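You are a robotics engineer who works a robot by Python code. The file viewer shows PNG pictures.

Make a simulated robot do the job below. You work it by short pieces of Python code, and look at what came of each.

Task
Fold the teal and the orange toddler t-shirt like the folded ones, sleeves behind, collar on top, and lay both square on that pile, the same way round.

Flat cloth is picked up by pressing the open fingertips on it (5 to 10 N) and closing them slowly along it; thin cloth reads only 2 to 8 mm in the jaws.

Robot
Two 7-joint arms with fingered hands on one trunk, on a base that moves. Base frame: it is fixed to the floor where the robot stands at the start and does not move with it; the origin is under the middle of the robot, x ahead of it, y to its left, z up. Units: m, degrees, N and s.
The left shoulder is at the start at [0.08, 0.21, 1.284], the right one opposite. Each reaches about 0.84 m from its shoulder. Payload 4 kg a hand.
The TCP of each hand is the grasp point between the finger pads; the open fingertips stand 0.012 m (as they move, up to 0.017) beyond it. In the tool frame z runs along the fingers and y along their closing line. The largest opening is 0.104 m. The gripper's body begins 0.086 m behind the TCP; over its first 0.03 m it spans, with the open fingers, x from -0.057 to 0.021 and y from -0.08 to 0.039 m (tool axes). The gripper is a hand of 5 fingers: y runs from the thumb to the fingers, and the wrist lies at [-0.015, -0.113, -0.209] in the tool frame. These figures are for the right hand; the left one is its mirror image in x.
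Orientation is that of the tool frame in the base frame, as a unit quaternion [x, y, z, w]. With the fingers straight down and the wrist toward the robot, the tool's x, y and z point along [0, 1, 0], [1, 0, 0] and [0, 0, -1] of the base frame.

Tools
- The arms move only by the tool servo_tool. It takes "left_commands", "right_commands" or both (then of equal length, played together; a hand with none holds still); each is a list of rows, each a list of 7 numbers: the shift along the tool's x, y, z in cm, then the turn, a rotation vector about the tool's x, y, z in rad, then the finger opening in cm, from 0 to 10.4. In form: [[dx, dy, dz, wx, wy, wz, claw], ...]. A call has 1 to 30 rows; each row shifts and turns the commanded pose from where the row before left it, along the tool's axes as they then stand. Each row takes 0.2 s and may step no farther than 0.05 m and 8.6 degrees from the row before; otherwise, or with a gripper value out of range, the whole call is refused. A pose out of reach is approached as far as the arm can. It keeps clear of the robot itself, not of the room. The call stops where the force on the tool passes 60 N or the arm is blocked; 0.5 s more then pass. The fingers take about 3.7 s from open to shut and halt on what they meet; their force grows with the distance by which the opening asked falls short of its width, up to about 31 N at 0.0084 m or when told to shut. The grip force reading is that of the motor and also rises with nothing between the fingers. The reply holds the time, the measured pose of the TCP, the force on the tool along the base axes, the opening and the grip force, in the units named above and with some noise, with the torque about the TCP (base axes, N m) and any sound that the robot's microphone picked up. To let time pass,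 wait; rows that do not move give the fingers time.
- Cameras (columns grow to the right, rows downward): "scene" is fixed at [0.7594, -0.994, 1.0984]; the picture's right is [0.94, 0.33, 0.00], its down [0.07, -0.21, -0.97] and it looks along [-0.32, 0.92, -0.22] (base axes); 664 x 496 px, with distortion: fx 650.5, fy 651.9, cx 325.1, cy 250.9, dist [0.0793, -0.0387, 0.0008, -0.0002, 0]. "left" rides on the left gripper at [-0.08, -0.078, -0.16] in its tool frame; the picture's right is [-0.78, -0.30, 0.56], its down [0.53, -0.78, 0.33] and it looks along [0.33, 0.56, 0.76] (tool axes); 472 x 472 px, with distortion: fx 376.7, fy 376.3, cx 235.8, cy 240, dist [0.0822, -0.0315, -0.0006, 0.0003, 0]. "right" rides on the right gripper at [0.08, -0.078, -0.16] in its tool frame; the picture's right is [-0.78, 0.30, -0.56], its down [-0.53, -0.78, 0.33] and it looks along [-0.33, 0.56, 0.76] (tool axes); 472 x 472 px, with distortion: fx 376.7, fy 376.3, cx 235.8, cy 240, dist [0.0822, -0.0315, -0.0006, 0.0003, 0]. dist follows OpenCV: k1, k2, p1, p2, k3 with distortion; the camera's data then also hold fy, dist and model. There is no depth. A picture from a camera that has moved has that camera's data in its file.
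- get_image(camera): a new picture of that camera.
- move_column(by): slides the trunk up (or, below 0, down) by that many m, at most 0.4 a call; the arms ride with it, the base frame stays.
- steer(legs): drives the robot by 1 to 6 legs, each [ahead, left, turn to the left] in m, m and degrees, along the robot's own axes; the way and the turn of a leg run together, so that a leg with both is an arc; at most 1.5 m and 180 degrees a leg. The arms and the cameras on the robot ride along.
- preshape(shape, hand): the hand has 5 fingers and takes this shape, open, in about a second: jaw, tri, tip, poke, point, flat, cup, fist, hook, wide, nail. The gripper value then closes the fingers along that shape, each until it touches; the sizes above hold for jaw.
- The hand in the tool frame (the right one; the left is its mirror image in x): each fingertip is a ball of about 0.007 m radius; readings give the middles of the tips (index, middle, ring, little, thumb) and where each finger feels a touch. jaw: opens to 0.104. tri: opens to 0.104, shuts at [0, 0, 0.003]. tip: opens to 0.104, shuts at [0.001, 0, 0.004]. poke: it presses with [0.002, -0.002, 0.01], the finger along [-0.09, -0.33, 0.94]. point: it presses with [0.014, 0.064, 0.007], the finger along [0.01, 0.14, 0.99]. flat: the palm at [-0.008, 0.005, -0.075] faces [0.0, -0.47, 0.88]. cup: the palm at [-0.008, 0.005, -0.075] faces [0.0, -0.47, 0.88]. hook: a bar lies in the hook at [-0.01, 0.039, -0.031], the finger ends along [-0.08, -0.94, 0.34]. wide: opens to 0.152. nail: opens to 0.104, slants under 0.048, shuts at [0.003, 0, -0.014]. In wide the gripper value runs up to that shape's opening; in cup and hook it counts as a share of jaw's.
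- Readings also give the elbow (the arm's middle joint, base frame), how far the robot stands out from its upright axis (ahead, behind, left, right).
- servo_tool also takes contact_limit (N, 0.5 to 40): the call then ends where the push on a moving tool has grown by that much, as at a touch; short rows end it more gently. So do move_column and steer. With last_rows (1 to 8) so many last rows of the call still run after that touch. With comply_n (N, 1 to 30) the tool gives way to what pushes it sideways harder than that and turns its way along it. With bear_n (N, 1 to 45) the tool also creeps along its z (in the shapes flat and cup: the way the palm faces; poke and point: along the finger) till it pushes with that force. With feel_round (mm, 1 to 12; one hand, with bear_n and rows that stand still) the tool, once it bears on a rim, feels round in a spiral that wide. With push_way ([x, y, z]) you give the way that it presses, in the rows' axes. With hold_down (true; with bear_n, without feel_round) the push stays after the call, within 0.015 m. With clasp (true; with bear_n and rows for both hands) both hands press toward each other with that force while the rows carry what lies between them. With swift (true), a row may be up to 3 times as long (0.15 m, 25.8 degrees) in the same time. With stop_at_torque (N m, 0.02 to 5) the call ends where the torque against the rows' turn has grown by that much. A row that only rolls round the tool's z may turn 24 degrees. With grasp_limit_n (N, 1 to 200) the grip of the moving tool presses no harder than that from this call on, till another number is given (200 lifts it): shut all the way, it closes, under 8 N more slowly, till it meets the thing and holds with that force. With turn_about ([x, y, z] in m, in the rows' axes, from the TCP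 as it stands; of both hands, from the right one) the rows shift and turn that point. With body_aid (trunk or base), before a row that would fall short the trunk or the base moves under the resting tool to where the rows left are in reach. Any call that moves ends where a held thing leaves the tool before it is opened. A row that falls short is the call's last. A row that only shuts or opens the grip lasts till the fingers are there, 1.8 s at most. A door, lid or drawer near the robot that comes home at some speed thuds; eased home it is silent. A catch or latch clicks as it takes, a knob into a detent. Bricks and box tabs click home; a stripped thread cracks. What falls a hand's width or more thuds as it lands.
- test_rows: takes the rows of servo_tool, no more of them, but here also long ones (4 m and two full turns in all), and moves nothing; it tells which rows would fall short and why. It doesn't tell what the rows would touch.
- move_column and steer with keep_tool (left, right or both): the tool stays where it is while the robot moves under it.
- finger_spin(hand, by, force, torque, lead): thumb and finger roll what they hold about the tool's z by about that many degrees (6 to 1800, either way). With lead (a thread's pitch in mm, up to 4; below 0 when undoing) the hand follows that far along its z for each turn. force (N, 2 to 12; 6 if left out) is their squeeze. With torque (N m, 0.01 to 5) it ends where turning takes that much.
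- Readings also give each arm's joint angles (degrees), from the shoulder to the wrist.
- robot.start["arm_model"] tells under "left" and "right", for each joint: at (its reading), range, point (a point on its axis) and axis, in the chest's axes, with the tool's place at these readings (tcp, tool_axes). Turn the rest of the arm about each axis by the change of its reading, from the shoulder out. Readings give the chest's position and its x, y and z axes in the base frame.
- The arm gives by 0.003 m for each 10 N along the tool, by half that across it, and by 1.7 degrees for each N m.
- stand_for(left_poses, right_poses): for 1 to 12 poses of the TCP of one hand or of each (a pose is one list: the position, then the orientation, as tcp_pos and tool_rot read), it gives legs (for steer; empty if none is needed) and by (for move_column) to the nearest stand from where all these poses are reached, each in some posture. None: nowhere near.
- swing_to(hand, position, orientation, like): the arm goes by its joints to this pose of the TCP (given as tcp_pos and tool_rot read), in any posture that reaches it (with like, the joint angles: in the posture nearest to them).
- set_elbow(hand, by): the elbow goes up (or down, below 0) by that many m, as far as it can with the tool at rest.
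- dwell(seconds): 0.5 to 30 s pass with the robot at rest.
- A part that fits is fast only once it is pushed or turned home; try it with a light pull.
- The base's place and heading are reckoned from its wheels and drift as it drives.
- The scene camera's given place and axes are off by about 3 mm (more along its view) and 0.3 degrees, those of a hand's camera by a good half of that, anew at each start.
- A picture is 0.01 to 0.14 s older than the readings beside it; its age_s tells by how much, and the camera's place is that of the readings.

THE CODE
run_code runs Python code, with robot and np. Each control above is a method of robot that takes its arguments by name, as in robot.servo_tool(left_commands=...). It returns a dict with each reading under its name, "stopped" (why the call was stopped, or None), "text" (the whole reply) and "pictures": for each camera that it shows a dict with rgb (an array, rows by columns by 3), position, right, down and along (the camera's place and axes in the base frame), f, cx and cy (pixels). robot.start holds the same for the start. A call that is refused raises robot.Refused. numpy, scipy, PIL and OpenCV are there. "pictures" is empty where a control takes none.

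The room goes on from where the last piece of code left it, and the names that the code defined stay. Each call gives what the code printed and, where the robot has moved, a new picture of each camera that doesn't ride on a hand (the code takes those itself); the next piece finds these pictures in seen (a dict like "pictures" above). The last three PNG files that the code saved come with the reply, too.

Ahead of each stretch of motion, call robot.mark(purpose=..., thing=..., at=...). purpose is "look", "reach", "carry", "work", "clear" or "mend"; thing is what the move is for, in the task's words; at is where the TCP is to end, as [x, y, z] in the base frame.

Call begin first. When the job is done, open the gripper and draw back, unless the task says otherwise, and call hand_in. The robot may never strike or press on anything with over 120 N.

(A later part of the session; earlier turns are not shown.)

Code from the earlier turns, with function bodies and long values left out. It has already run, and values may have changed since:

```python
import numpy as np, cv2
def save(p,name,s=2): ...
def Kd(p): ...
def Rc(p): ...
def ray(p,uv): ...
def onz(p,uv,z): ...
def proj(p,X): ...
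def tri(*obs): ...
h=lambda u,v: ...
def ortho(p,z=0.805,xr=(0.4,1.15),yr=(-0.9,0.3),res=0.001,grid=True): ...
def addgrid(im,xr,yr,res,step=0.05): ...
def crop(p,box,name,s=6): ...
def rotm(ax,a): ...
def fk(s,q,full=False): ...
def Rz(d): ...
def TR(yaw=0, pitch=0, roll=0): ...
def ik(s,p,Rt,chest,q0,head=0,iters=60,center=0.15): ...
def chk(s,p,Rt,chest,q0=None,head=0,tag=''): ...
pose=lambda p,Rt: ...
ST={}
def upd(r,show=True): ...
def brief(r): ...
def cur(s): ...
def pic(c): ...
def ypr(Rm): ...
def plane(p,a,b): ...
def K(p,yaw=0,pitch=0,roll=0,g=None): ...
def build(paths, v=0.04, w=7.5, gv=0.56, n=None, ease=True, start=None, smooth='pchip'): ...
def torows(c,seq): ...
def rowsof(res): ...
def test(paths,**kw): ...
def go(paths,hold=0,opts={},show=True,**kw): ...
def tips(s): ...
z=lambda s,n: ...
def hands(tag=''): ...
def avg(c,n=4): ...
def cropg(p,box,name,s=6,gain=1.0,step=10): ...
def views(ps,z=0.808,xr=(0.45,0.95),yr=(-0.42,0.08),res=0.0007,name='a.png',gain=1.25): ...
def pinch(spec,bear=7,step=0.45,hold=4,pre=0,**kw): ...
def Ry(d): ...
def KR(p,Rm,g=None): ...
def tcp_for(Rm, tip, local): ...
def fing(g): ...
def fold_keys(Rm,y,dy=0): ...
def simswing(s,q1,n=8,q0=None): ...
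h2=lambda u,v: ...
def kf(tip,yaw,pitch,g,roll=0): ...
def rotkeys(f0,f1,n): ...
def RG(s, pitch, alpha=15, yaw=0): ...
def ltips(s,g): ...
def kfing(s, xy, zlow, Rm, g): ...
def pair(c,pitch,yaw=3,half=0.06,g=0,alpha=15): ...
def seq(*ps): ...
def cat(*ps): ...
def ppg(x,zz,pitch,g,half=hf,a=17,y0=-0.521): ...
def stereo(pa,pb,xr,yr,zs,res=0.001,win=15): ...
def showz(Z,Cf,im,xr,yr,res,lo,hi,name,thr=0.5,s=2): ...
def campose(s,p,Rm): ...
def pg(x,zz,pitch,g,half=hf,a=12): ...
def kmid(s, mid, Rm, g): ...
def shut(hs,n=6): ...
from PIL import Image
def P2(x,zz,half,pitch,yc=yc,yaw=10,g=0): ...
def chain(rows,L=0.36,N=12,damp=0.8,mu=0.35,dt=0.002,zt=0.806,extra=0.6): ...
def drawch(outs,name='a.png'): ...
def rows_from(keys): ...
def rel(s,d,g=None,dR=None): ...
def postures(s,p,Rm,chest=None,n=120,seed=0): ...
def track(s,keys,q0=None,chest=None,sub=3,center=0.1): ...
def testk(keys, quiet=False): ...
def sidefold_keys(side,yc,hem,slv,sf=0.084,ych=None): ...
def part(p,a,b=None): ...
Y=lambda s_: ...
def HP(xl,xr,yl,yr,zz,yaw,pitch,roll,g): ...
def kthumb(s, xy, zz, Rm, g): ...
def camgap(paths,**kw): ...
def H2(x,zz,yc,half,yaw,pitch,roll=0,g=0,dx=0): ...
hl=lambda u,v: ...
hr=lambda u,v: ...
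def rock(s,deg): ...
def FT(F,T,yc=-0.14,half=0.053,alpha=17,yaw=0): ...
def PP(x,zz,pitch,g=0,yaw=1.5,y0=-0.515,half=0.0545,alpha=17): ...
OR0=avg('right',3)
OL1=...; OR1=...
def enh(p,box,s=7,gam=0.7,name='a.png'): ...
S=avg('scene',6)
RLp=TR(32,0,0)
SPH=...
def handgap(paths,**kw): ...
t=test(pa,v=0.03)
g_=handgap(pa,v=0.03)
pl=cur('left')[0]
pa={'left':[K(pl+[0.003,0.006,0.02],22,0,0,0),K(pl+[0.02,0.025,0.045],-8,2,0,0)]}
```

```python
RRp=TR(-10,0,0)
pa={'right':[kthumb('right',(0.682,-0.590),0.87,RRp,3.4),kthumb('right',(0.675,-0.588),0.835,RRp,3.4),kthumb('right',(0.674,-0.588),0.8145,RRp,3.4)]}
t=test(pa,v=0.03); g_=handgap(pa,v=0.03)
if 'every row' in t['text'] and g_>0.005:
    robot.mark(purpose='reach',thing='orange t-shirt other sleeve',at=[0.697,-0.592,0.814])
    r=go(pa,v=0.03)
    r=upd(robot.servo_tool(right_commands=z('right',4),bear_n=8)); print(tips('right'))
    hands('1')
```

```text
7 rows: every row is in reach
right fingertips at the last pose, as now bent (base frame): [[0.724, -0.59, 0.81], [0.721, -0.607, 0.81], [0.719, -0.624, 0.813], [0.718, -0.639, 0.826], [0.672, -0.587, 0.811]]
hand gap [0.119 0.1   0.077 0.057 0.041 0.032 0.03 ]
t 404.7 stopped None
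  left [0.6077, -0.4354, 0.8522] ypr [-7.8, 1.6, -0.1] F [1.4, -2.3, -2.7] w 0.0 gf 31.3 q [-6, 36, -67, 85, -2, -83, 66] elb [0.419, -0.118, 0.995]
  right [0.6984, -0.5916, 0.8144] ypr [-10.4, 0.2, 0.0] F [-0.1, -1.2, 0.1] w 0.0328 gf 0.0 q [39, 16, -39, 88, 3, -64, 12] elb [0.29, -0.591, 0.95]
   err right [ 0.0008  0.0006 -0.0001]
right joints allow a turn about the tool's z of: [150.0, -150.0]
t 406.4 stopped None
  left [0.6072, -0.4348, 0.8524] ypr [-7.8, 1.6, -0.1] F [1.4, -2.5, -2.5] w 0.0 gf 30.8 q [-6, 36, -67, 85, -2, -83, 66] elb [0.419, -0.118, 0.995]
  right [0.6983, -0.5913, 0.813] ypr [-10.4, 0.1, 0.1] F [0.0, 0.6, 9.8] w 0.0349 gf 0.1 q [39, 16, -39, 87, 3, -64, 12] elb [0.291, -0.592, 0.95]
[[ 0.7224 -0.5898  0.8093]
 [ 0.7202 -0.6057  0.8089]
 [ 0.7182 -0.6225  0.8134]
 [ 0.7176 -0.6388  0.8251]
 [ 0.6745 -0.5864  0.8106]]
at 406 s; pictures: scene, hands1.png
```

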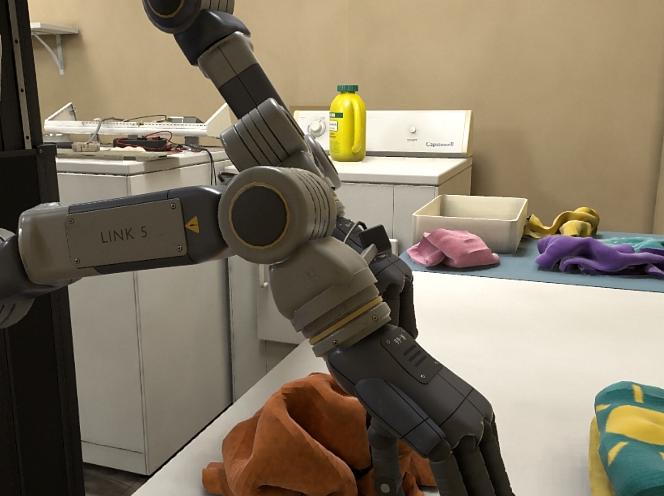

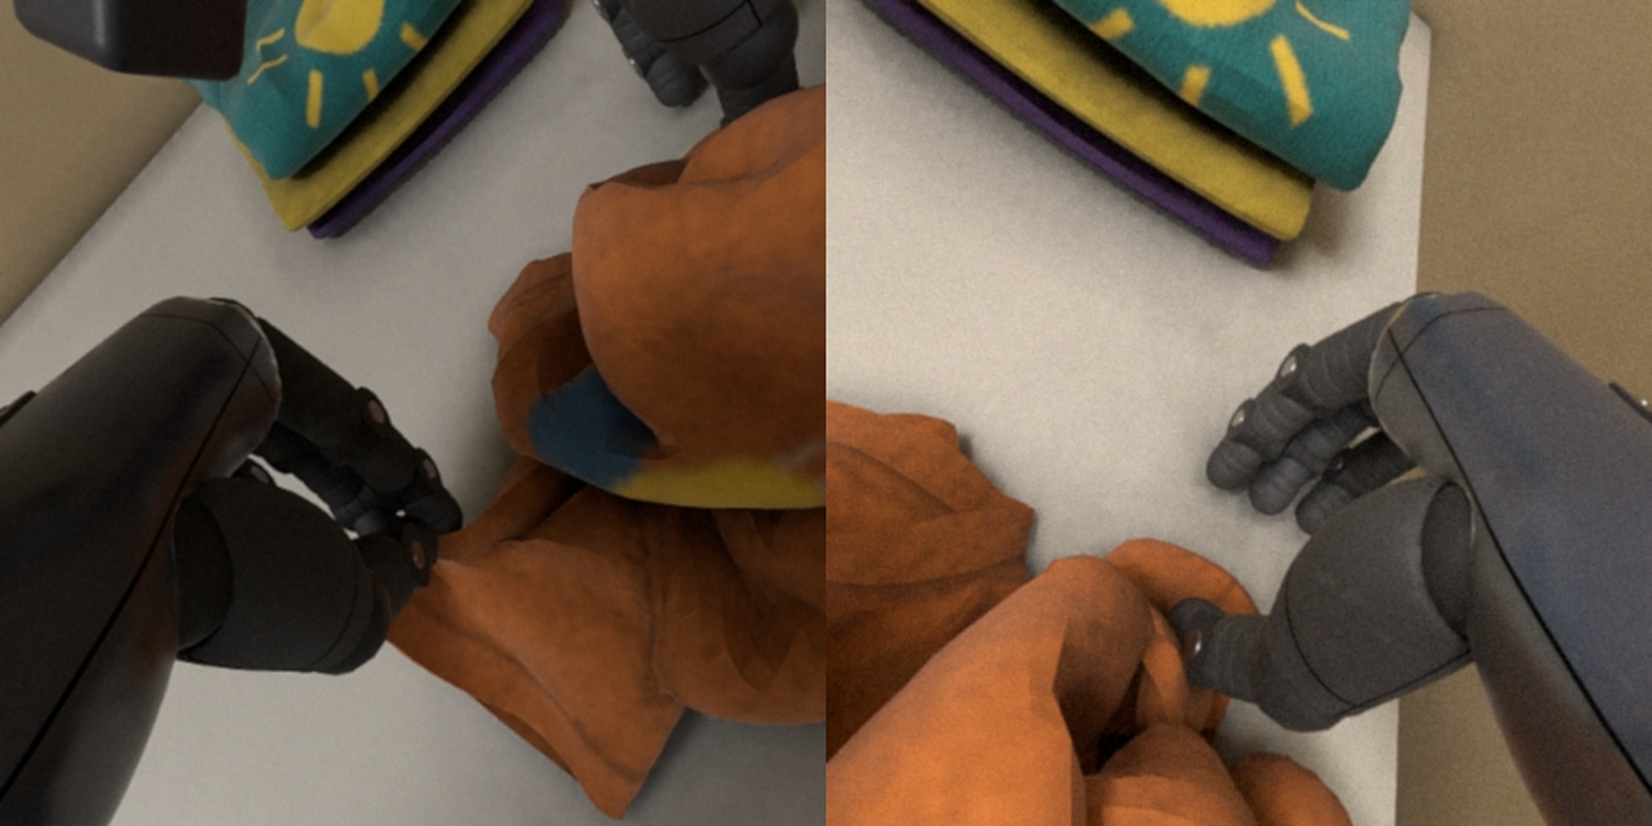

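```python
r=pinch({'right':-1},bear=8,hold=5); hands('1')
if ST['right_gripper_force']>20:
    robot.mark(purpose='work',thing='orange t-shirt: lift by the sleeves and spread',at=[0.67,-0.42,0.98])
    pa={'left':[K((0.62,-0.41,0.875),-8,3,0,0),K((0.645,-0.34,0.93),-9,7,0,0),K((0.66,-0.265,0.985),-10,10,0,0)],
        'right':[K((0.682,-0.588,0.85),-8,2,0,0),K((0.672,-0.575,0.92),0,6,0,0),K((0.66,-0.555,0.985),8,10,0,0)]}
    t=test(pa,v=0.03); handgap(pa,v=0.03)
    if 'every row' in t['text']:
        r=go(pa,v=0.03); hands('2')
```

```text
t 409.3 stopped None
  left [0.6074, -0.435, 0.8523] ypr [-7.7, 1.6, -0.1] F [1.2, -2.2, -2.6] w 0.0 gf 31.3 q [-6, 36, -67, 85, -2, -83, 66] elb [0.419, -0.118, 0.995]
  right [0.6856, -0.5905, 0.8117] ypr [-10.1, 0.8, -0.1] F [3.4, -1.3, 7.8] w 0.0055 gf 31.2 q [40, 13, -39, 90, 2, -63, 10] elb [0.275, -0.581, 0.946]
['right_touch: [[0.0067, 0.0133, 0.0125], -, -, -, -]']
10 rows: every row is in reach
left fingertips at the last pose, as now bent (base frame): [[0.668, -0.273, 0.982], [0.671, -0.256, 0.981], [0.667, -0.239, 0.984], [0.669, -0.224, 0.997], [0.664, -0.264, 0.987]]
right fingertips at the last pose, as now bent (base frame): [[0.671, -0.543, 0.978], [0.67, -0.563, 0.979], [0.669, -0.58, 0.98], [0.671, -0.596, 0.993], [0.663, -0.552, 0.983]]
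hand gap [0.029 0.04  0.042 0.041 0.048 0.061 0.077 0.096 0.113 0.121]
t 412.5 stopped None
  left [0.6607, -0.266, 0.9838] ypr [-10.0, 9.9, -0.1] F [-1.0, 0.5, -1.1] w 0.0 gf 31.1 q [30, 36, -65, 113, 9, -86, 37] elb [0.388, -0.018, 0.995]
  right [0.6604, -0.5536, 0.9806] ypr [7.9, 9.5, 0.3] F [1.0, -0.3, -1.5] w 0.0013 gf 31.2 q [41, 21, -36, 116, 20, -85, -3] elb [0.305, -0.607, 0.955]
   err left [ 0.0007 -0.001  -0.0012]
   err right [ 0.0004  0.0014 -0.0044]
left joints allow a turn about the tool's z of: [220.0, -50.0]
right joints allow a turn about the tool's z of: [70.0, -200.0]
at 413 s; pictures: scene, hands1.png, hands2.png
```

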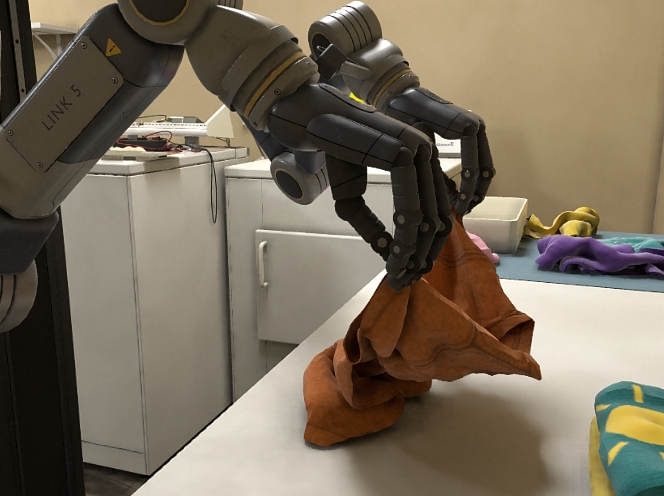

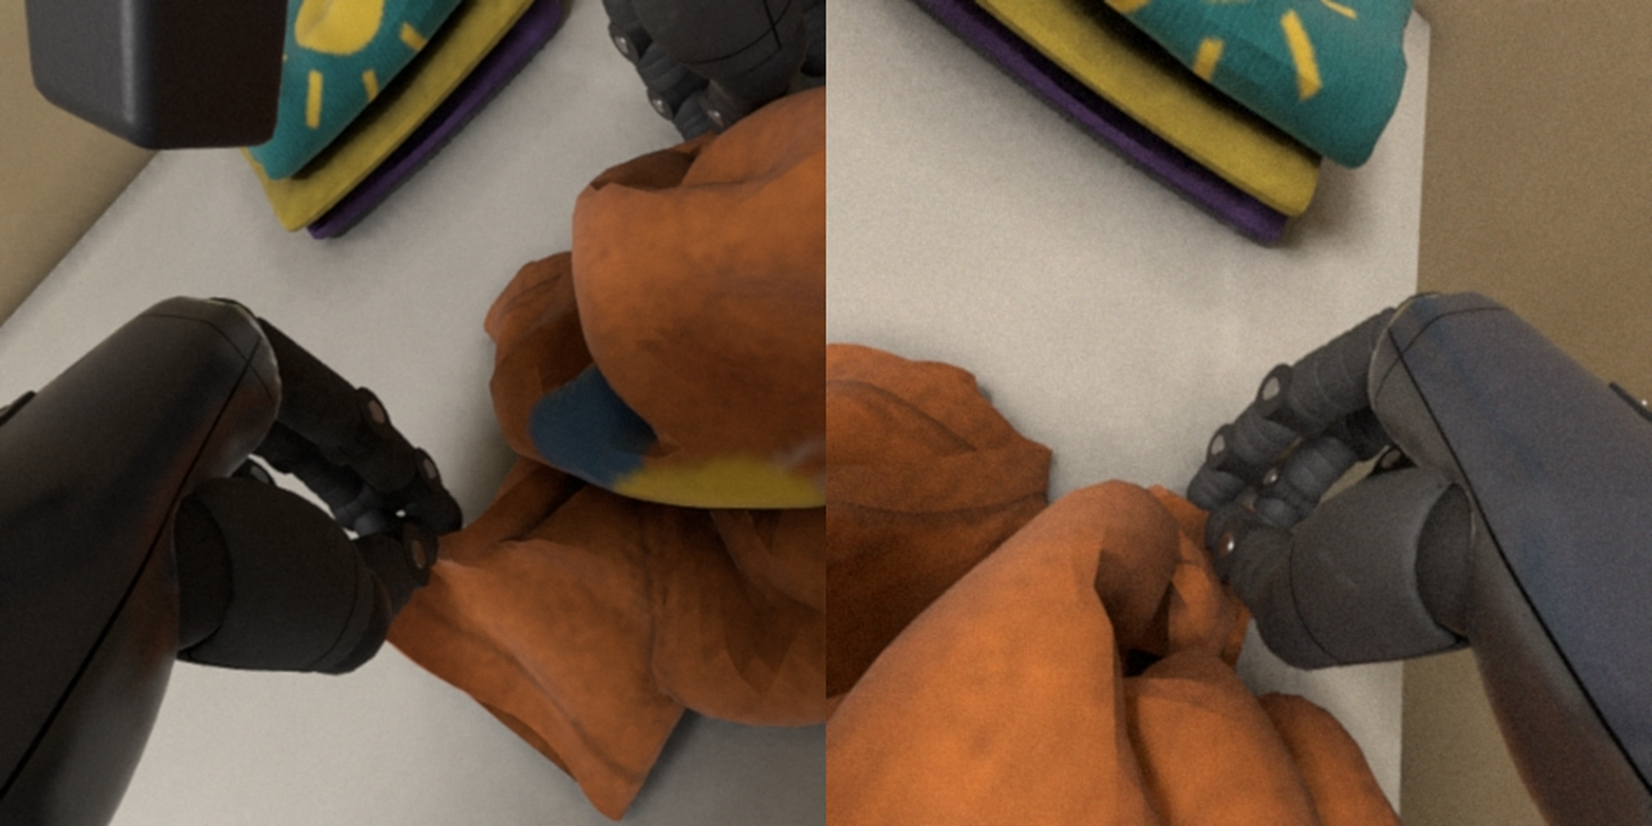

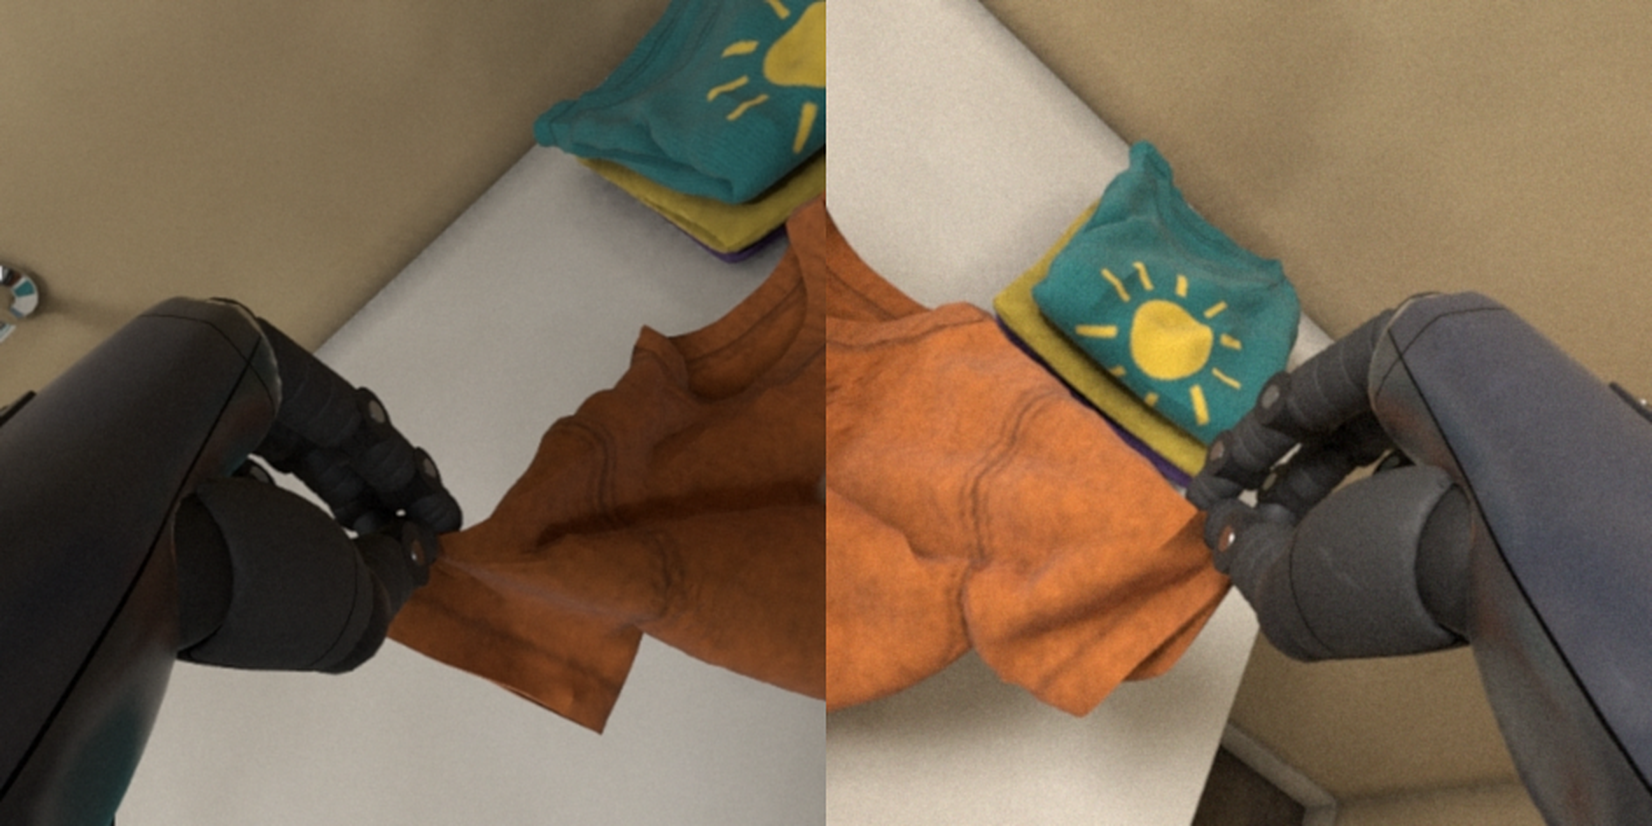

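```python
def P2(x,zz,half,pitch,yc,yaw=10,g=0): return {'left':K((x,yc+half,zz),-yaw,pitch,0,g),'right':K((x,yc-half,zz),yaw,pitch,0,g)}
pa=seq(P2(0.665,1.09,0.16,18,-0.37),P2(0.68,1.20,0.172,26,-0.33))
t=test(pa,v=0.035)
if 'every row' in t['text']:
    r=go(pa,v=0.035,hold=2); hands(); S=avg('scene',2); Image.fromarray(S['rgb'].astype(np.uint8)).resize((1328,992)).save('sc.png')
```

```text
9 rows: every row is in reach
left fingertips at the last pose, as now bent (base frame): [[0.688, -0.166, 1.2], [0.692, -0.148, 1.2], [0.686, -0.131, 1.201], [0.685, -0.116, 1.213], [0.683, -0.157, 1.204]]
right fingertips at the last pose, as now bent (base frame): [[0.69, -0.49, 1.2], [0.688, -0.511, 1.2], [0.687, -0.527, 1.2], [0.686, -0.544, 1.213], [0.682, -0.499, 1.203]]
t 415.8 stopped None
  left [0.6799, -0.1585, 1.2001] ypr [-10.2, 26.1, 0.0] F [0.3, -1.1, -0.6] w 0.0 gf 31.4 q [37, 62, -38, 121, 36, -97, 27] elb [0.446, 0.046, 1.086]
  right [0.6798, -0.5009, 1.1994] ypr [10.1, 26.1, -0.4] F [1.2, -0.7, -0.3] w 0.0012 gf 31.0 q [27, 56, -27, 121, 29, -102, 18] elb [0.452, -0.657, 1.06]
   err left [-0.0001 -0.0005  0.0001]
   err right [-0.0002  0.0011 -0.0006]
left joints allow a turn about the tool's z of: [160.0, -30.0]
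right joints allow a turn about the tool's z of: [30.0, -160.0]
at 417 s; pictures: scene, hands.png, sc.png
```

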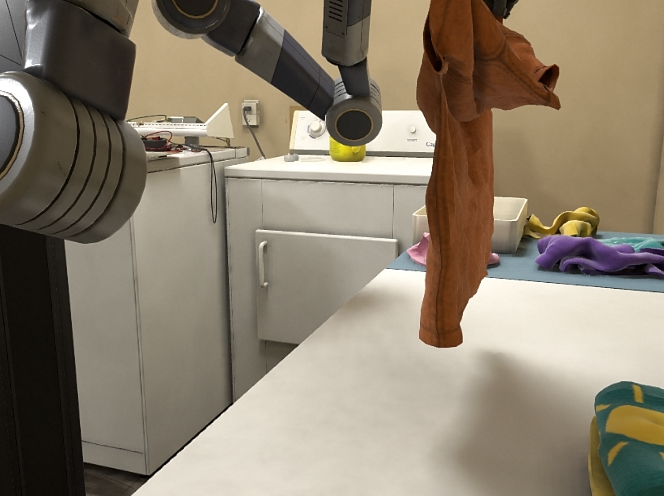

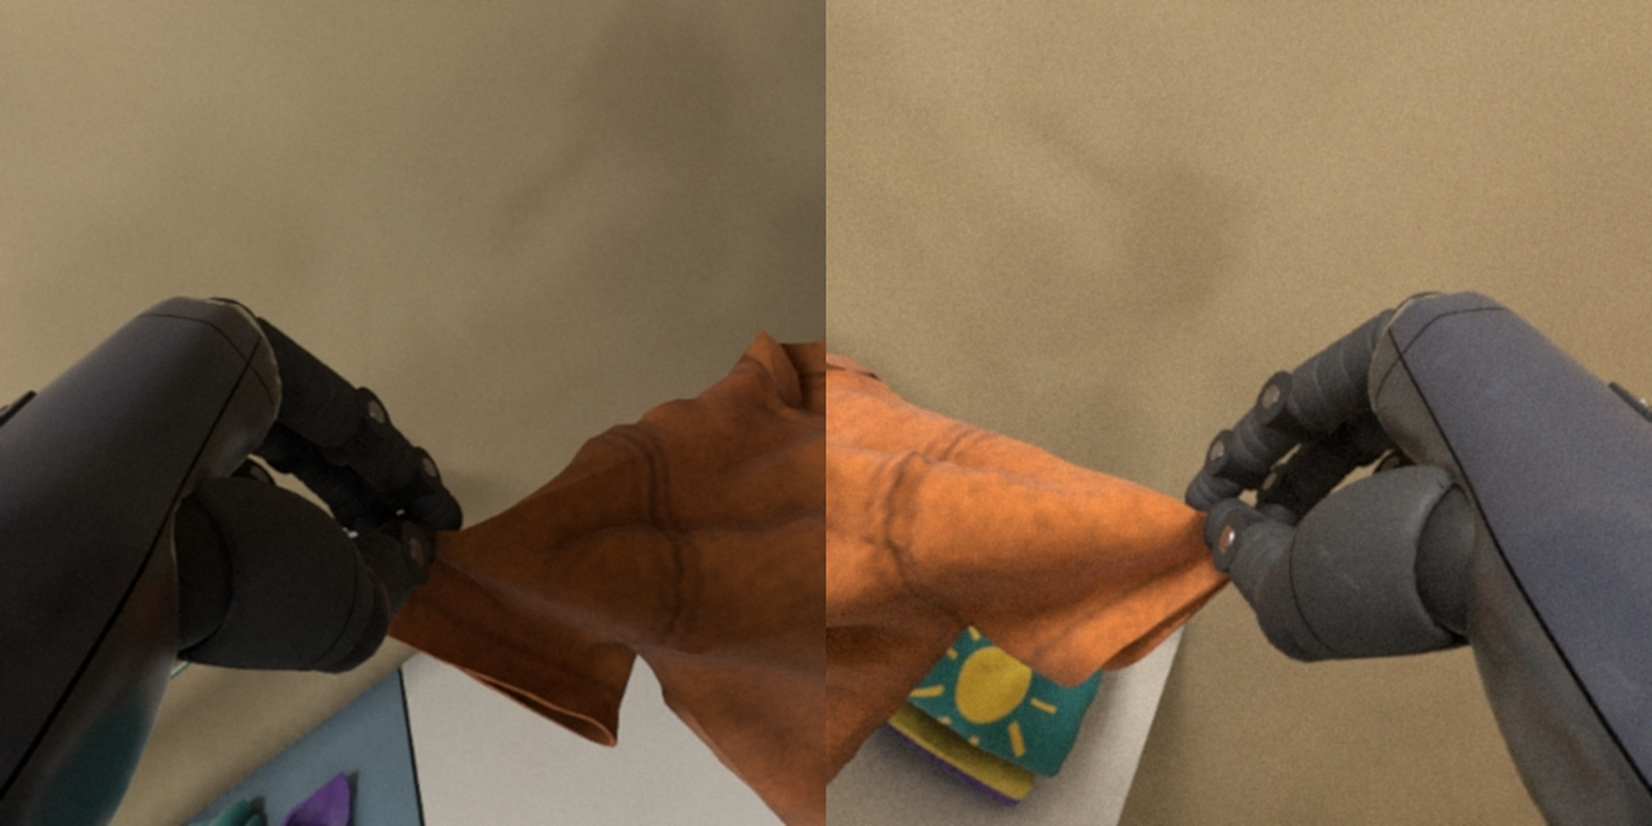

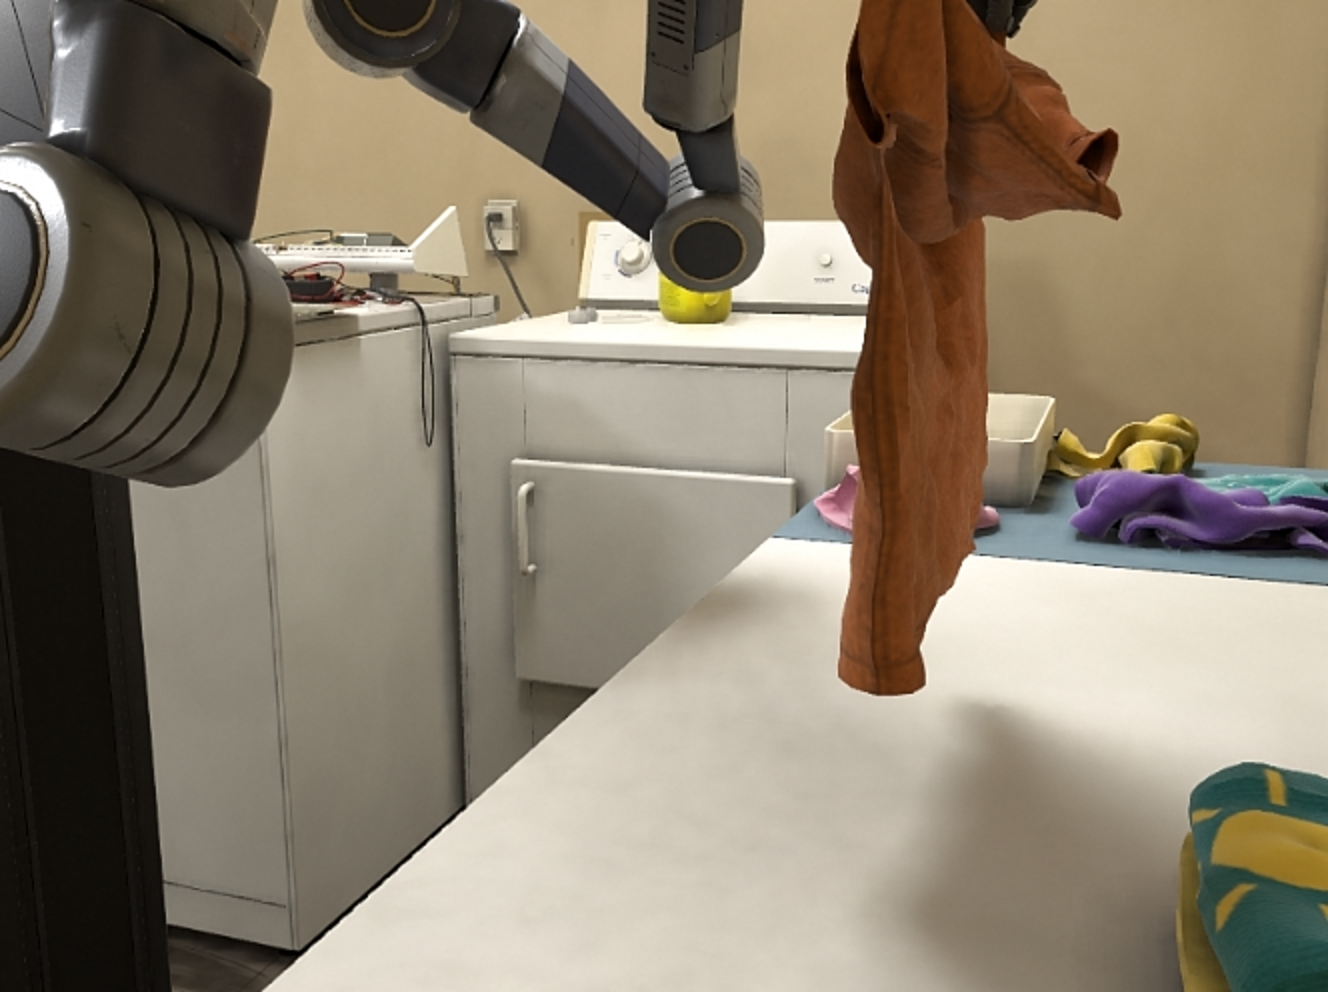

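```python
robot.mark(purpose='carry',thing='orange t-shirt',at=[0.533,-0.152,0.83])
b=ST['robot x, y, heading']
r=upd(robot.steer(legs=[[0.205-b[0],-0.150-b[1],-b[2]]])); print(ST['robot x, y, heading'],ST['chest position'])
S=avg('scene',2); Image.fromarray(S['rgb'].astype(np.uint8)).resize((1328,992)).save('sc.png')
x0=(cur('left')[0][0]+cur('right')[0][0])/2; z0=cur('left')[0][2]
rows=[(x0,z0),(x0+0.022,1.195),(0.79,1.185),(0.84,1.175),(0.877,1.163),(0.882,1.143),(0.845,1.108),(0.79,1.055),(0.732,0.997),(0.68,0.945),(0.637,0.903),(0.60,0.87),(0.57,0.847),(0.548,0.835),(0.533,0.83)]
o=[chain(rows,L=0.32,damp=d) for d in(0.3,2,4)]; drawch(o); print([x[-1][-1] for x in o])
```

```text
t 418.8 stopped None
  left [0.7207, 0.0245, 1.1995] ypr [-10.0, 26.0, 0.1] F [1.9, -1.5, -0.5] w 0.0 gf 31.1 q [37, 62, -38, 121, 36, -97, 27] elb [0.485, 0.227, 1.085]
  right [0.7211, -0.3186, 1.1993] ypr [10.3, 25.8, -0.3] F [1.3, -0.2, -0.3] w 0.0012 gf 31.0 q [27, 56, -27, 120, 29, -102, 18] elb [0.494, -0.476, 1.061]
[0.2056, -0.1468, -0.2] [0.2097, -0.1456, 1.2411]
[array([0.84660461, 0.806     ]), array([0.84729533, 0.806     ]), array([0.84757314, 0.806     ])]
at 420 s; pictures: scene, sc.png, a.png
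```

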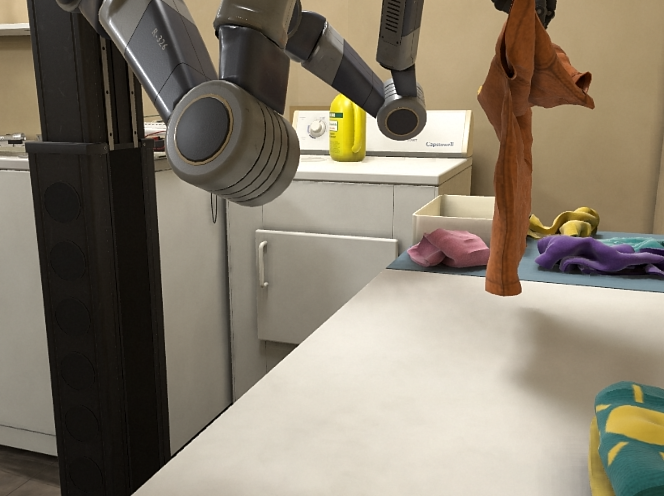

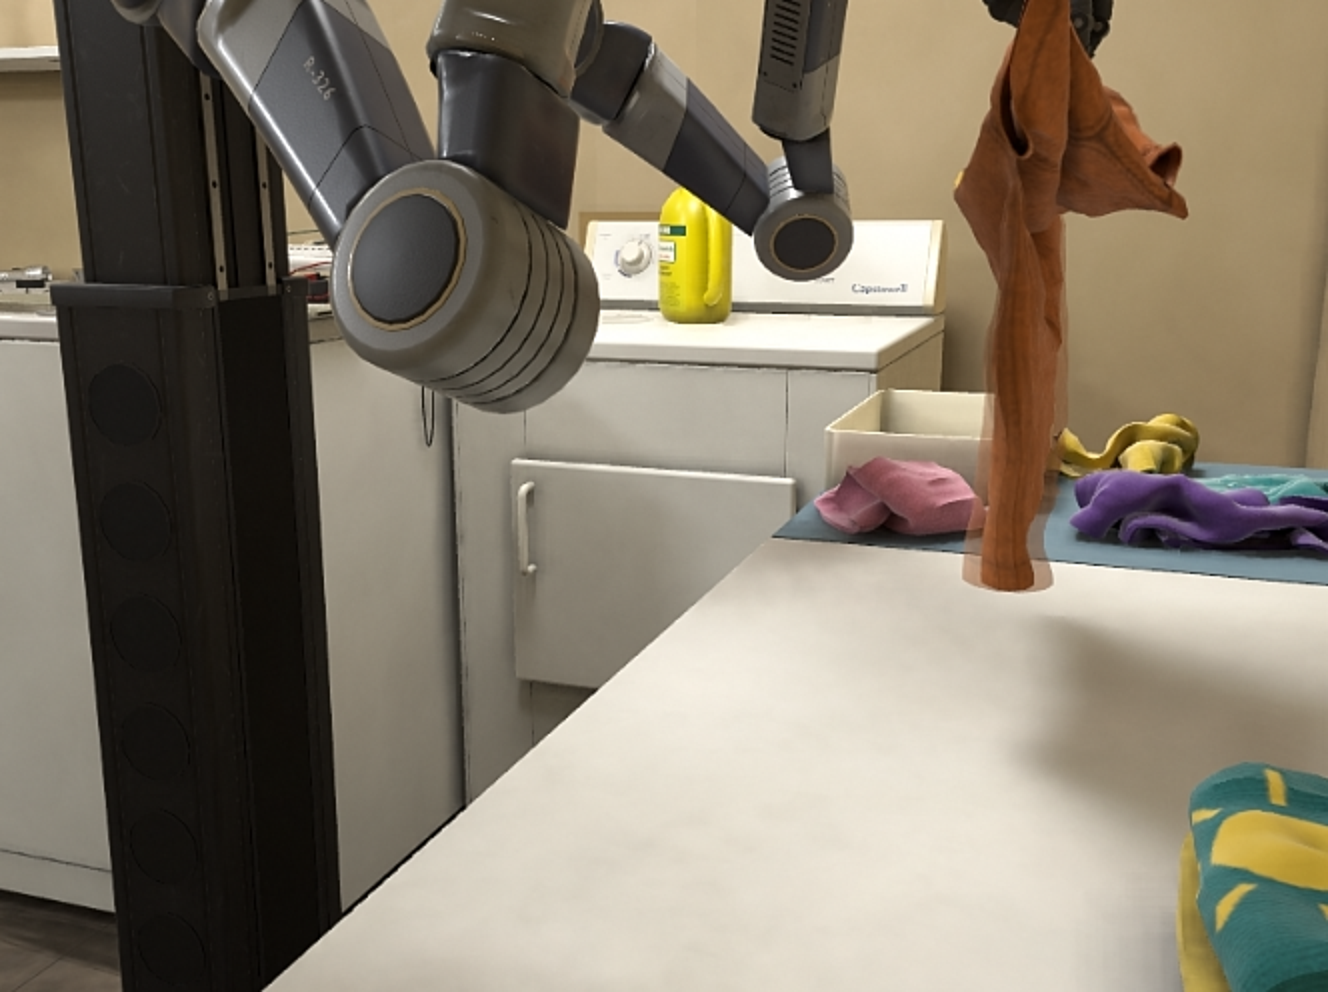

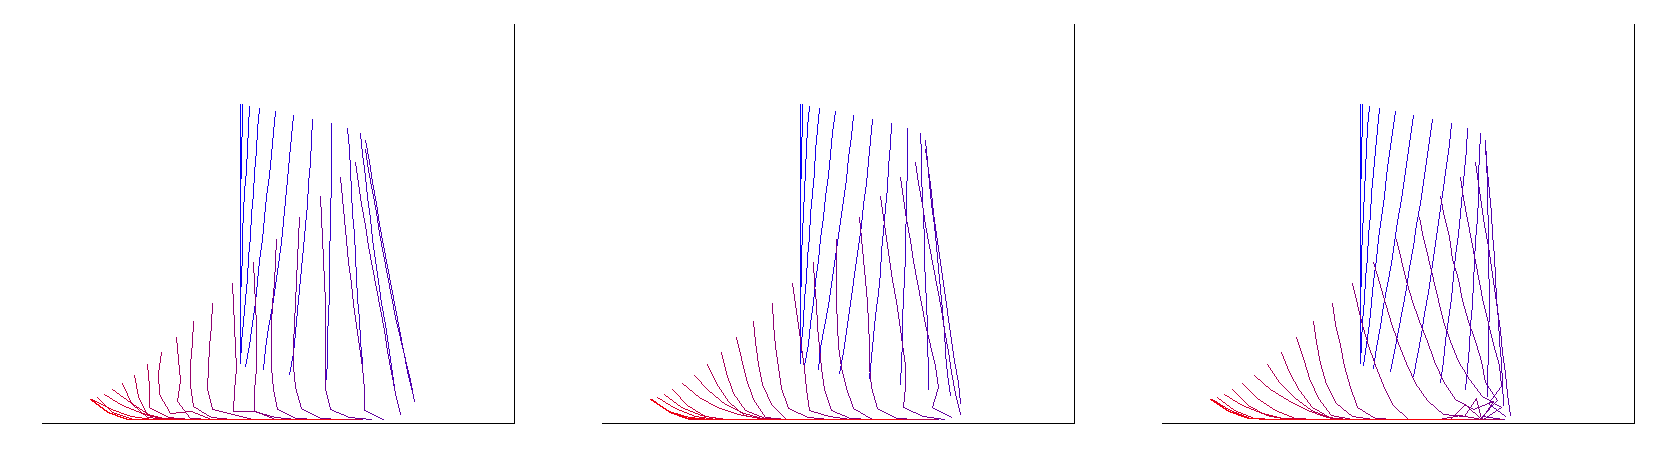

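```python
rows=[(x0,z0),(x0+0.03,1.19),(x0+0.09,1.179),(x0+0.15,1.167),(x0+0.162,1.147),(0.845,1.112),(0.787,1.057),(0.73,0.998),(0.678,0.945),(0.636,0.903),(0.60,0.87),(0.57,0.847),(0.548,0.835),(0.533,0.83)]
o=[chain(rows,L=0.322,damp=d) for d in(0.3,2,4)]; drawch(o)
n=len(rows)
ks=seq(*[P2(x,zz,np.interp(i,[0,4,n-1],[0.172,0.18,0.182]),np.interp(i,[0,n-1],[26,22]),yc=np.interp(i,[0,n-1],[-0.147,-0.15])) for i,(x,zz) in enumerate(rows)][1:])
rw=rows_from(ks); t=robot.test_rows(**rw); print(t['text'].split('\n')[0])
if 'every row' in t['text']:
    robot.mark(purpose='work',thing='orange t-shirt: lay it out flat',at=[0.533,-0.15,0.83])
    r=upd(robot.servo_tool(**rw,swift=True))
    hands(); S=avg('scene',3); L1=avg('left',2); R1b=avg('right',2)
    views([S,L1,R1b],z=0.81,xr=(0.42,0.95),yr=(-0.42,0.12),res=0.001,name='a.png')
    cropg(S,(280,220,640,420),'b.png',s=4,gain=1.3,step=20)
```

```text
every row is in reach
t 425.4 stopped None
  left [0.5332, 0.0301, 0.8304] ypr [-9.9, 22.2, 0.1] F [0.5, -0.9, -1.2] w 0.0 gf 31.2 q [10, -45, 1, 119, 47, -24, -55] elb [0.064, 0.024, 1.043]
  right [0.5332, -0.3324, 0.8304] ypr [9.9, 21.9, -0.1] F [0.0, -0.5, -1.2] w 0.0012 gf 31.2 q [12, -44, 1, 119, 49, -27, -58] elb [0.068, -0.309, 1.039]
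at 425 s; pictures: scene, hands.png, a.png, b.png
```

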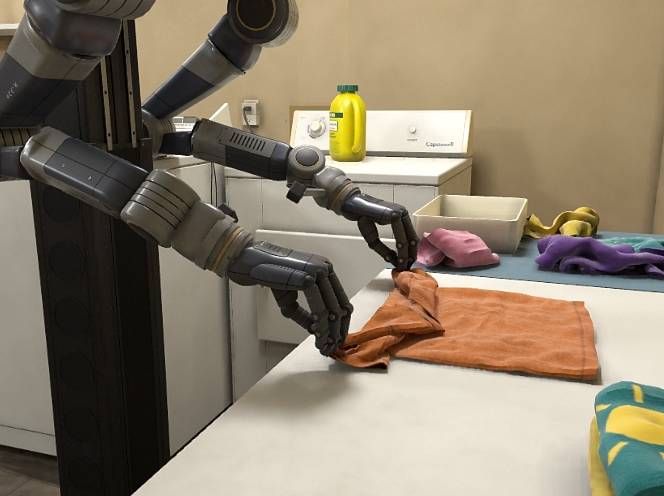

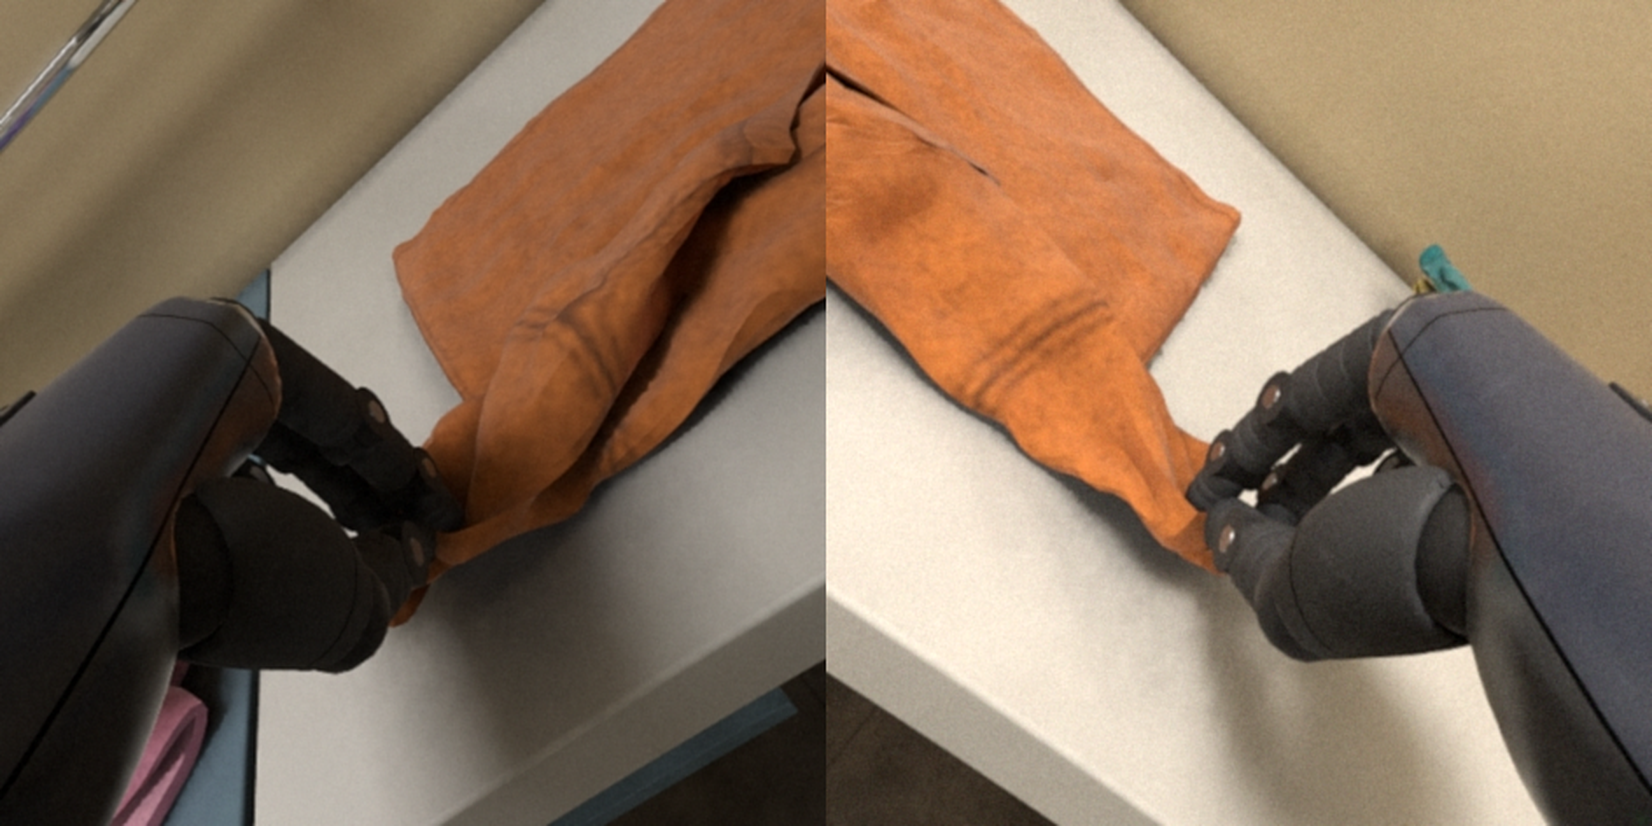

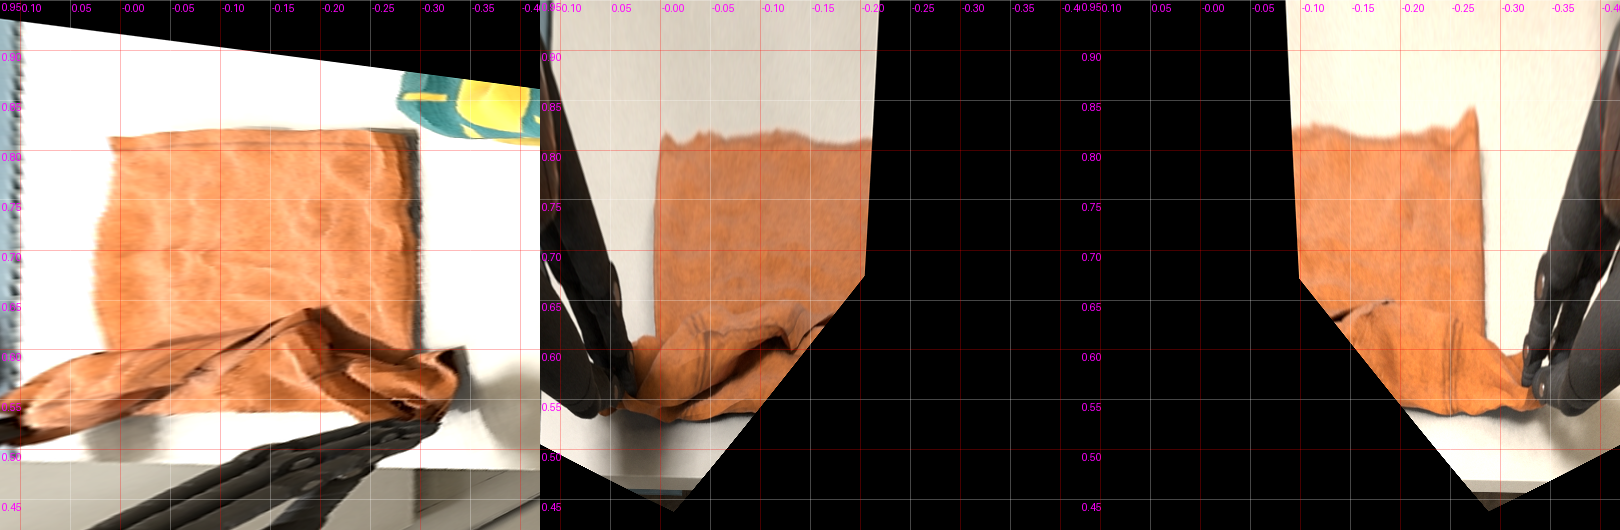

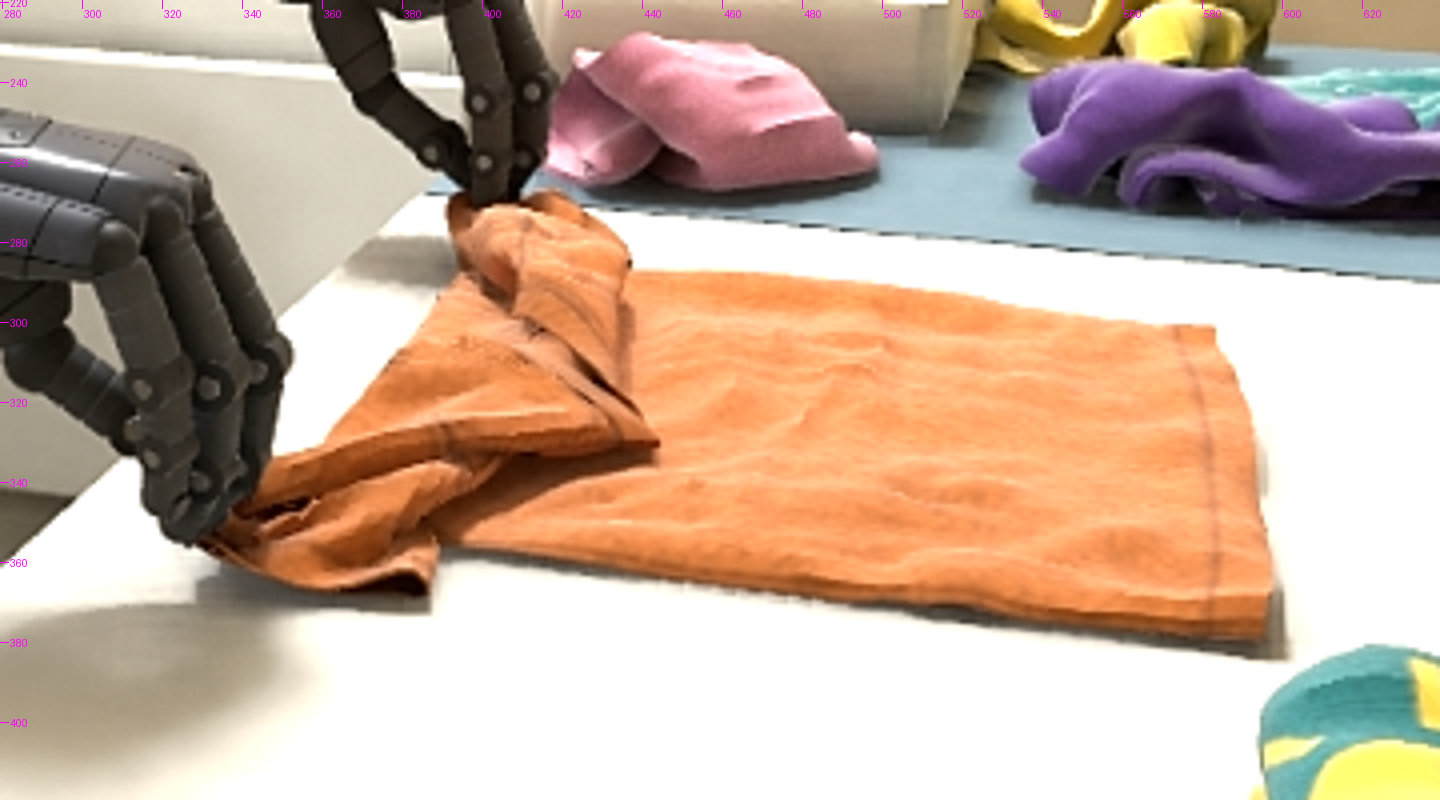

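```python
robot.mark(purpose='reach',thing='orange t-shirt shoulders',at=[0.61,-0.135,0.82])
pa=seq(P2(0.528,0.823,0.183,20,-0.151),P2(0.528,0.824,0.183,18,-0.151,g=1.6),P2(0.524,0.83,0.183,16,-0.151,g=2.8),P2(0.53,0.86,0.18,12,-0.151,g=3.4))
r=go(pa,v=0.025); hands('1')
```

```text
t 428.1 stopped None
  left [0.5297, 0.0296, 0.8604] ypr [-10.4, 11.8, 0.2] F [0.2, -0.5, -2.3] w 0.0331 gf 0.2 q [21, -40, -7, 129, 22, -47, -36] elb [0.091, -0.008, 1.025]
  right [0.5296, -0.3312, 0.8592] ypr [10.0, 12.3, 0.4] F [0.1, -0.5, 0.1] w 0.0328 gf 0.2 q [21, -39, -5, 129, 25, -48, -38] elb [0.093, -0.286, 1.022]
   err left [-0.0003  0.0006  0.0004]
   err right [-0.0004 -0.0002 -0.0008]
left joints allow a turn about the tool's z of: [90.0, 0.0]
right joints allow a turn about the tool's z of: [0.0, -80.0]
at 428 s; pictures: scene, hands1.png
```

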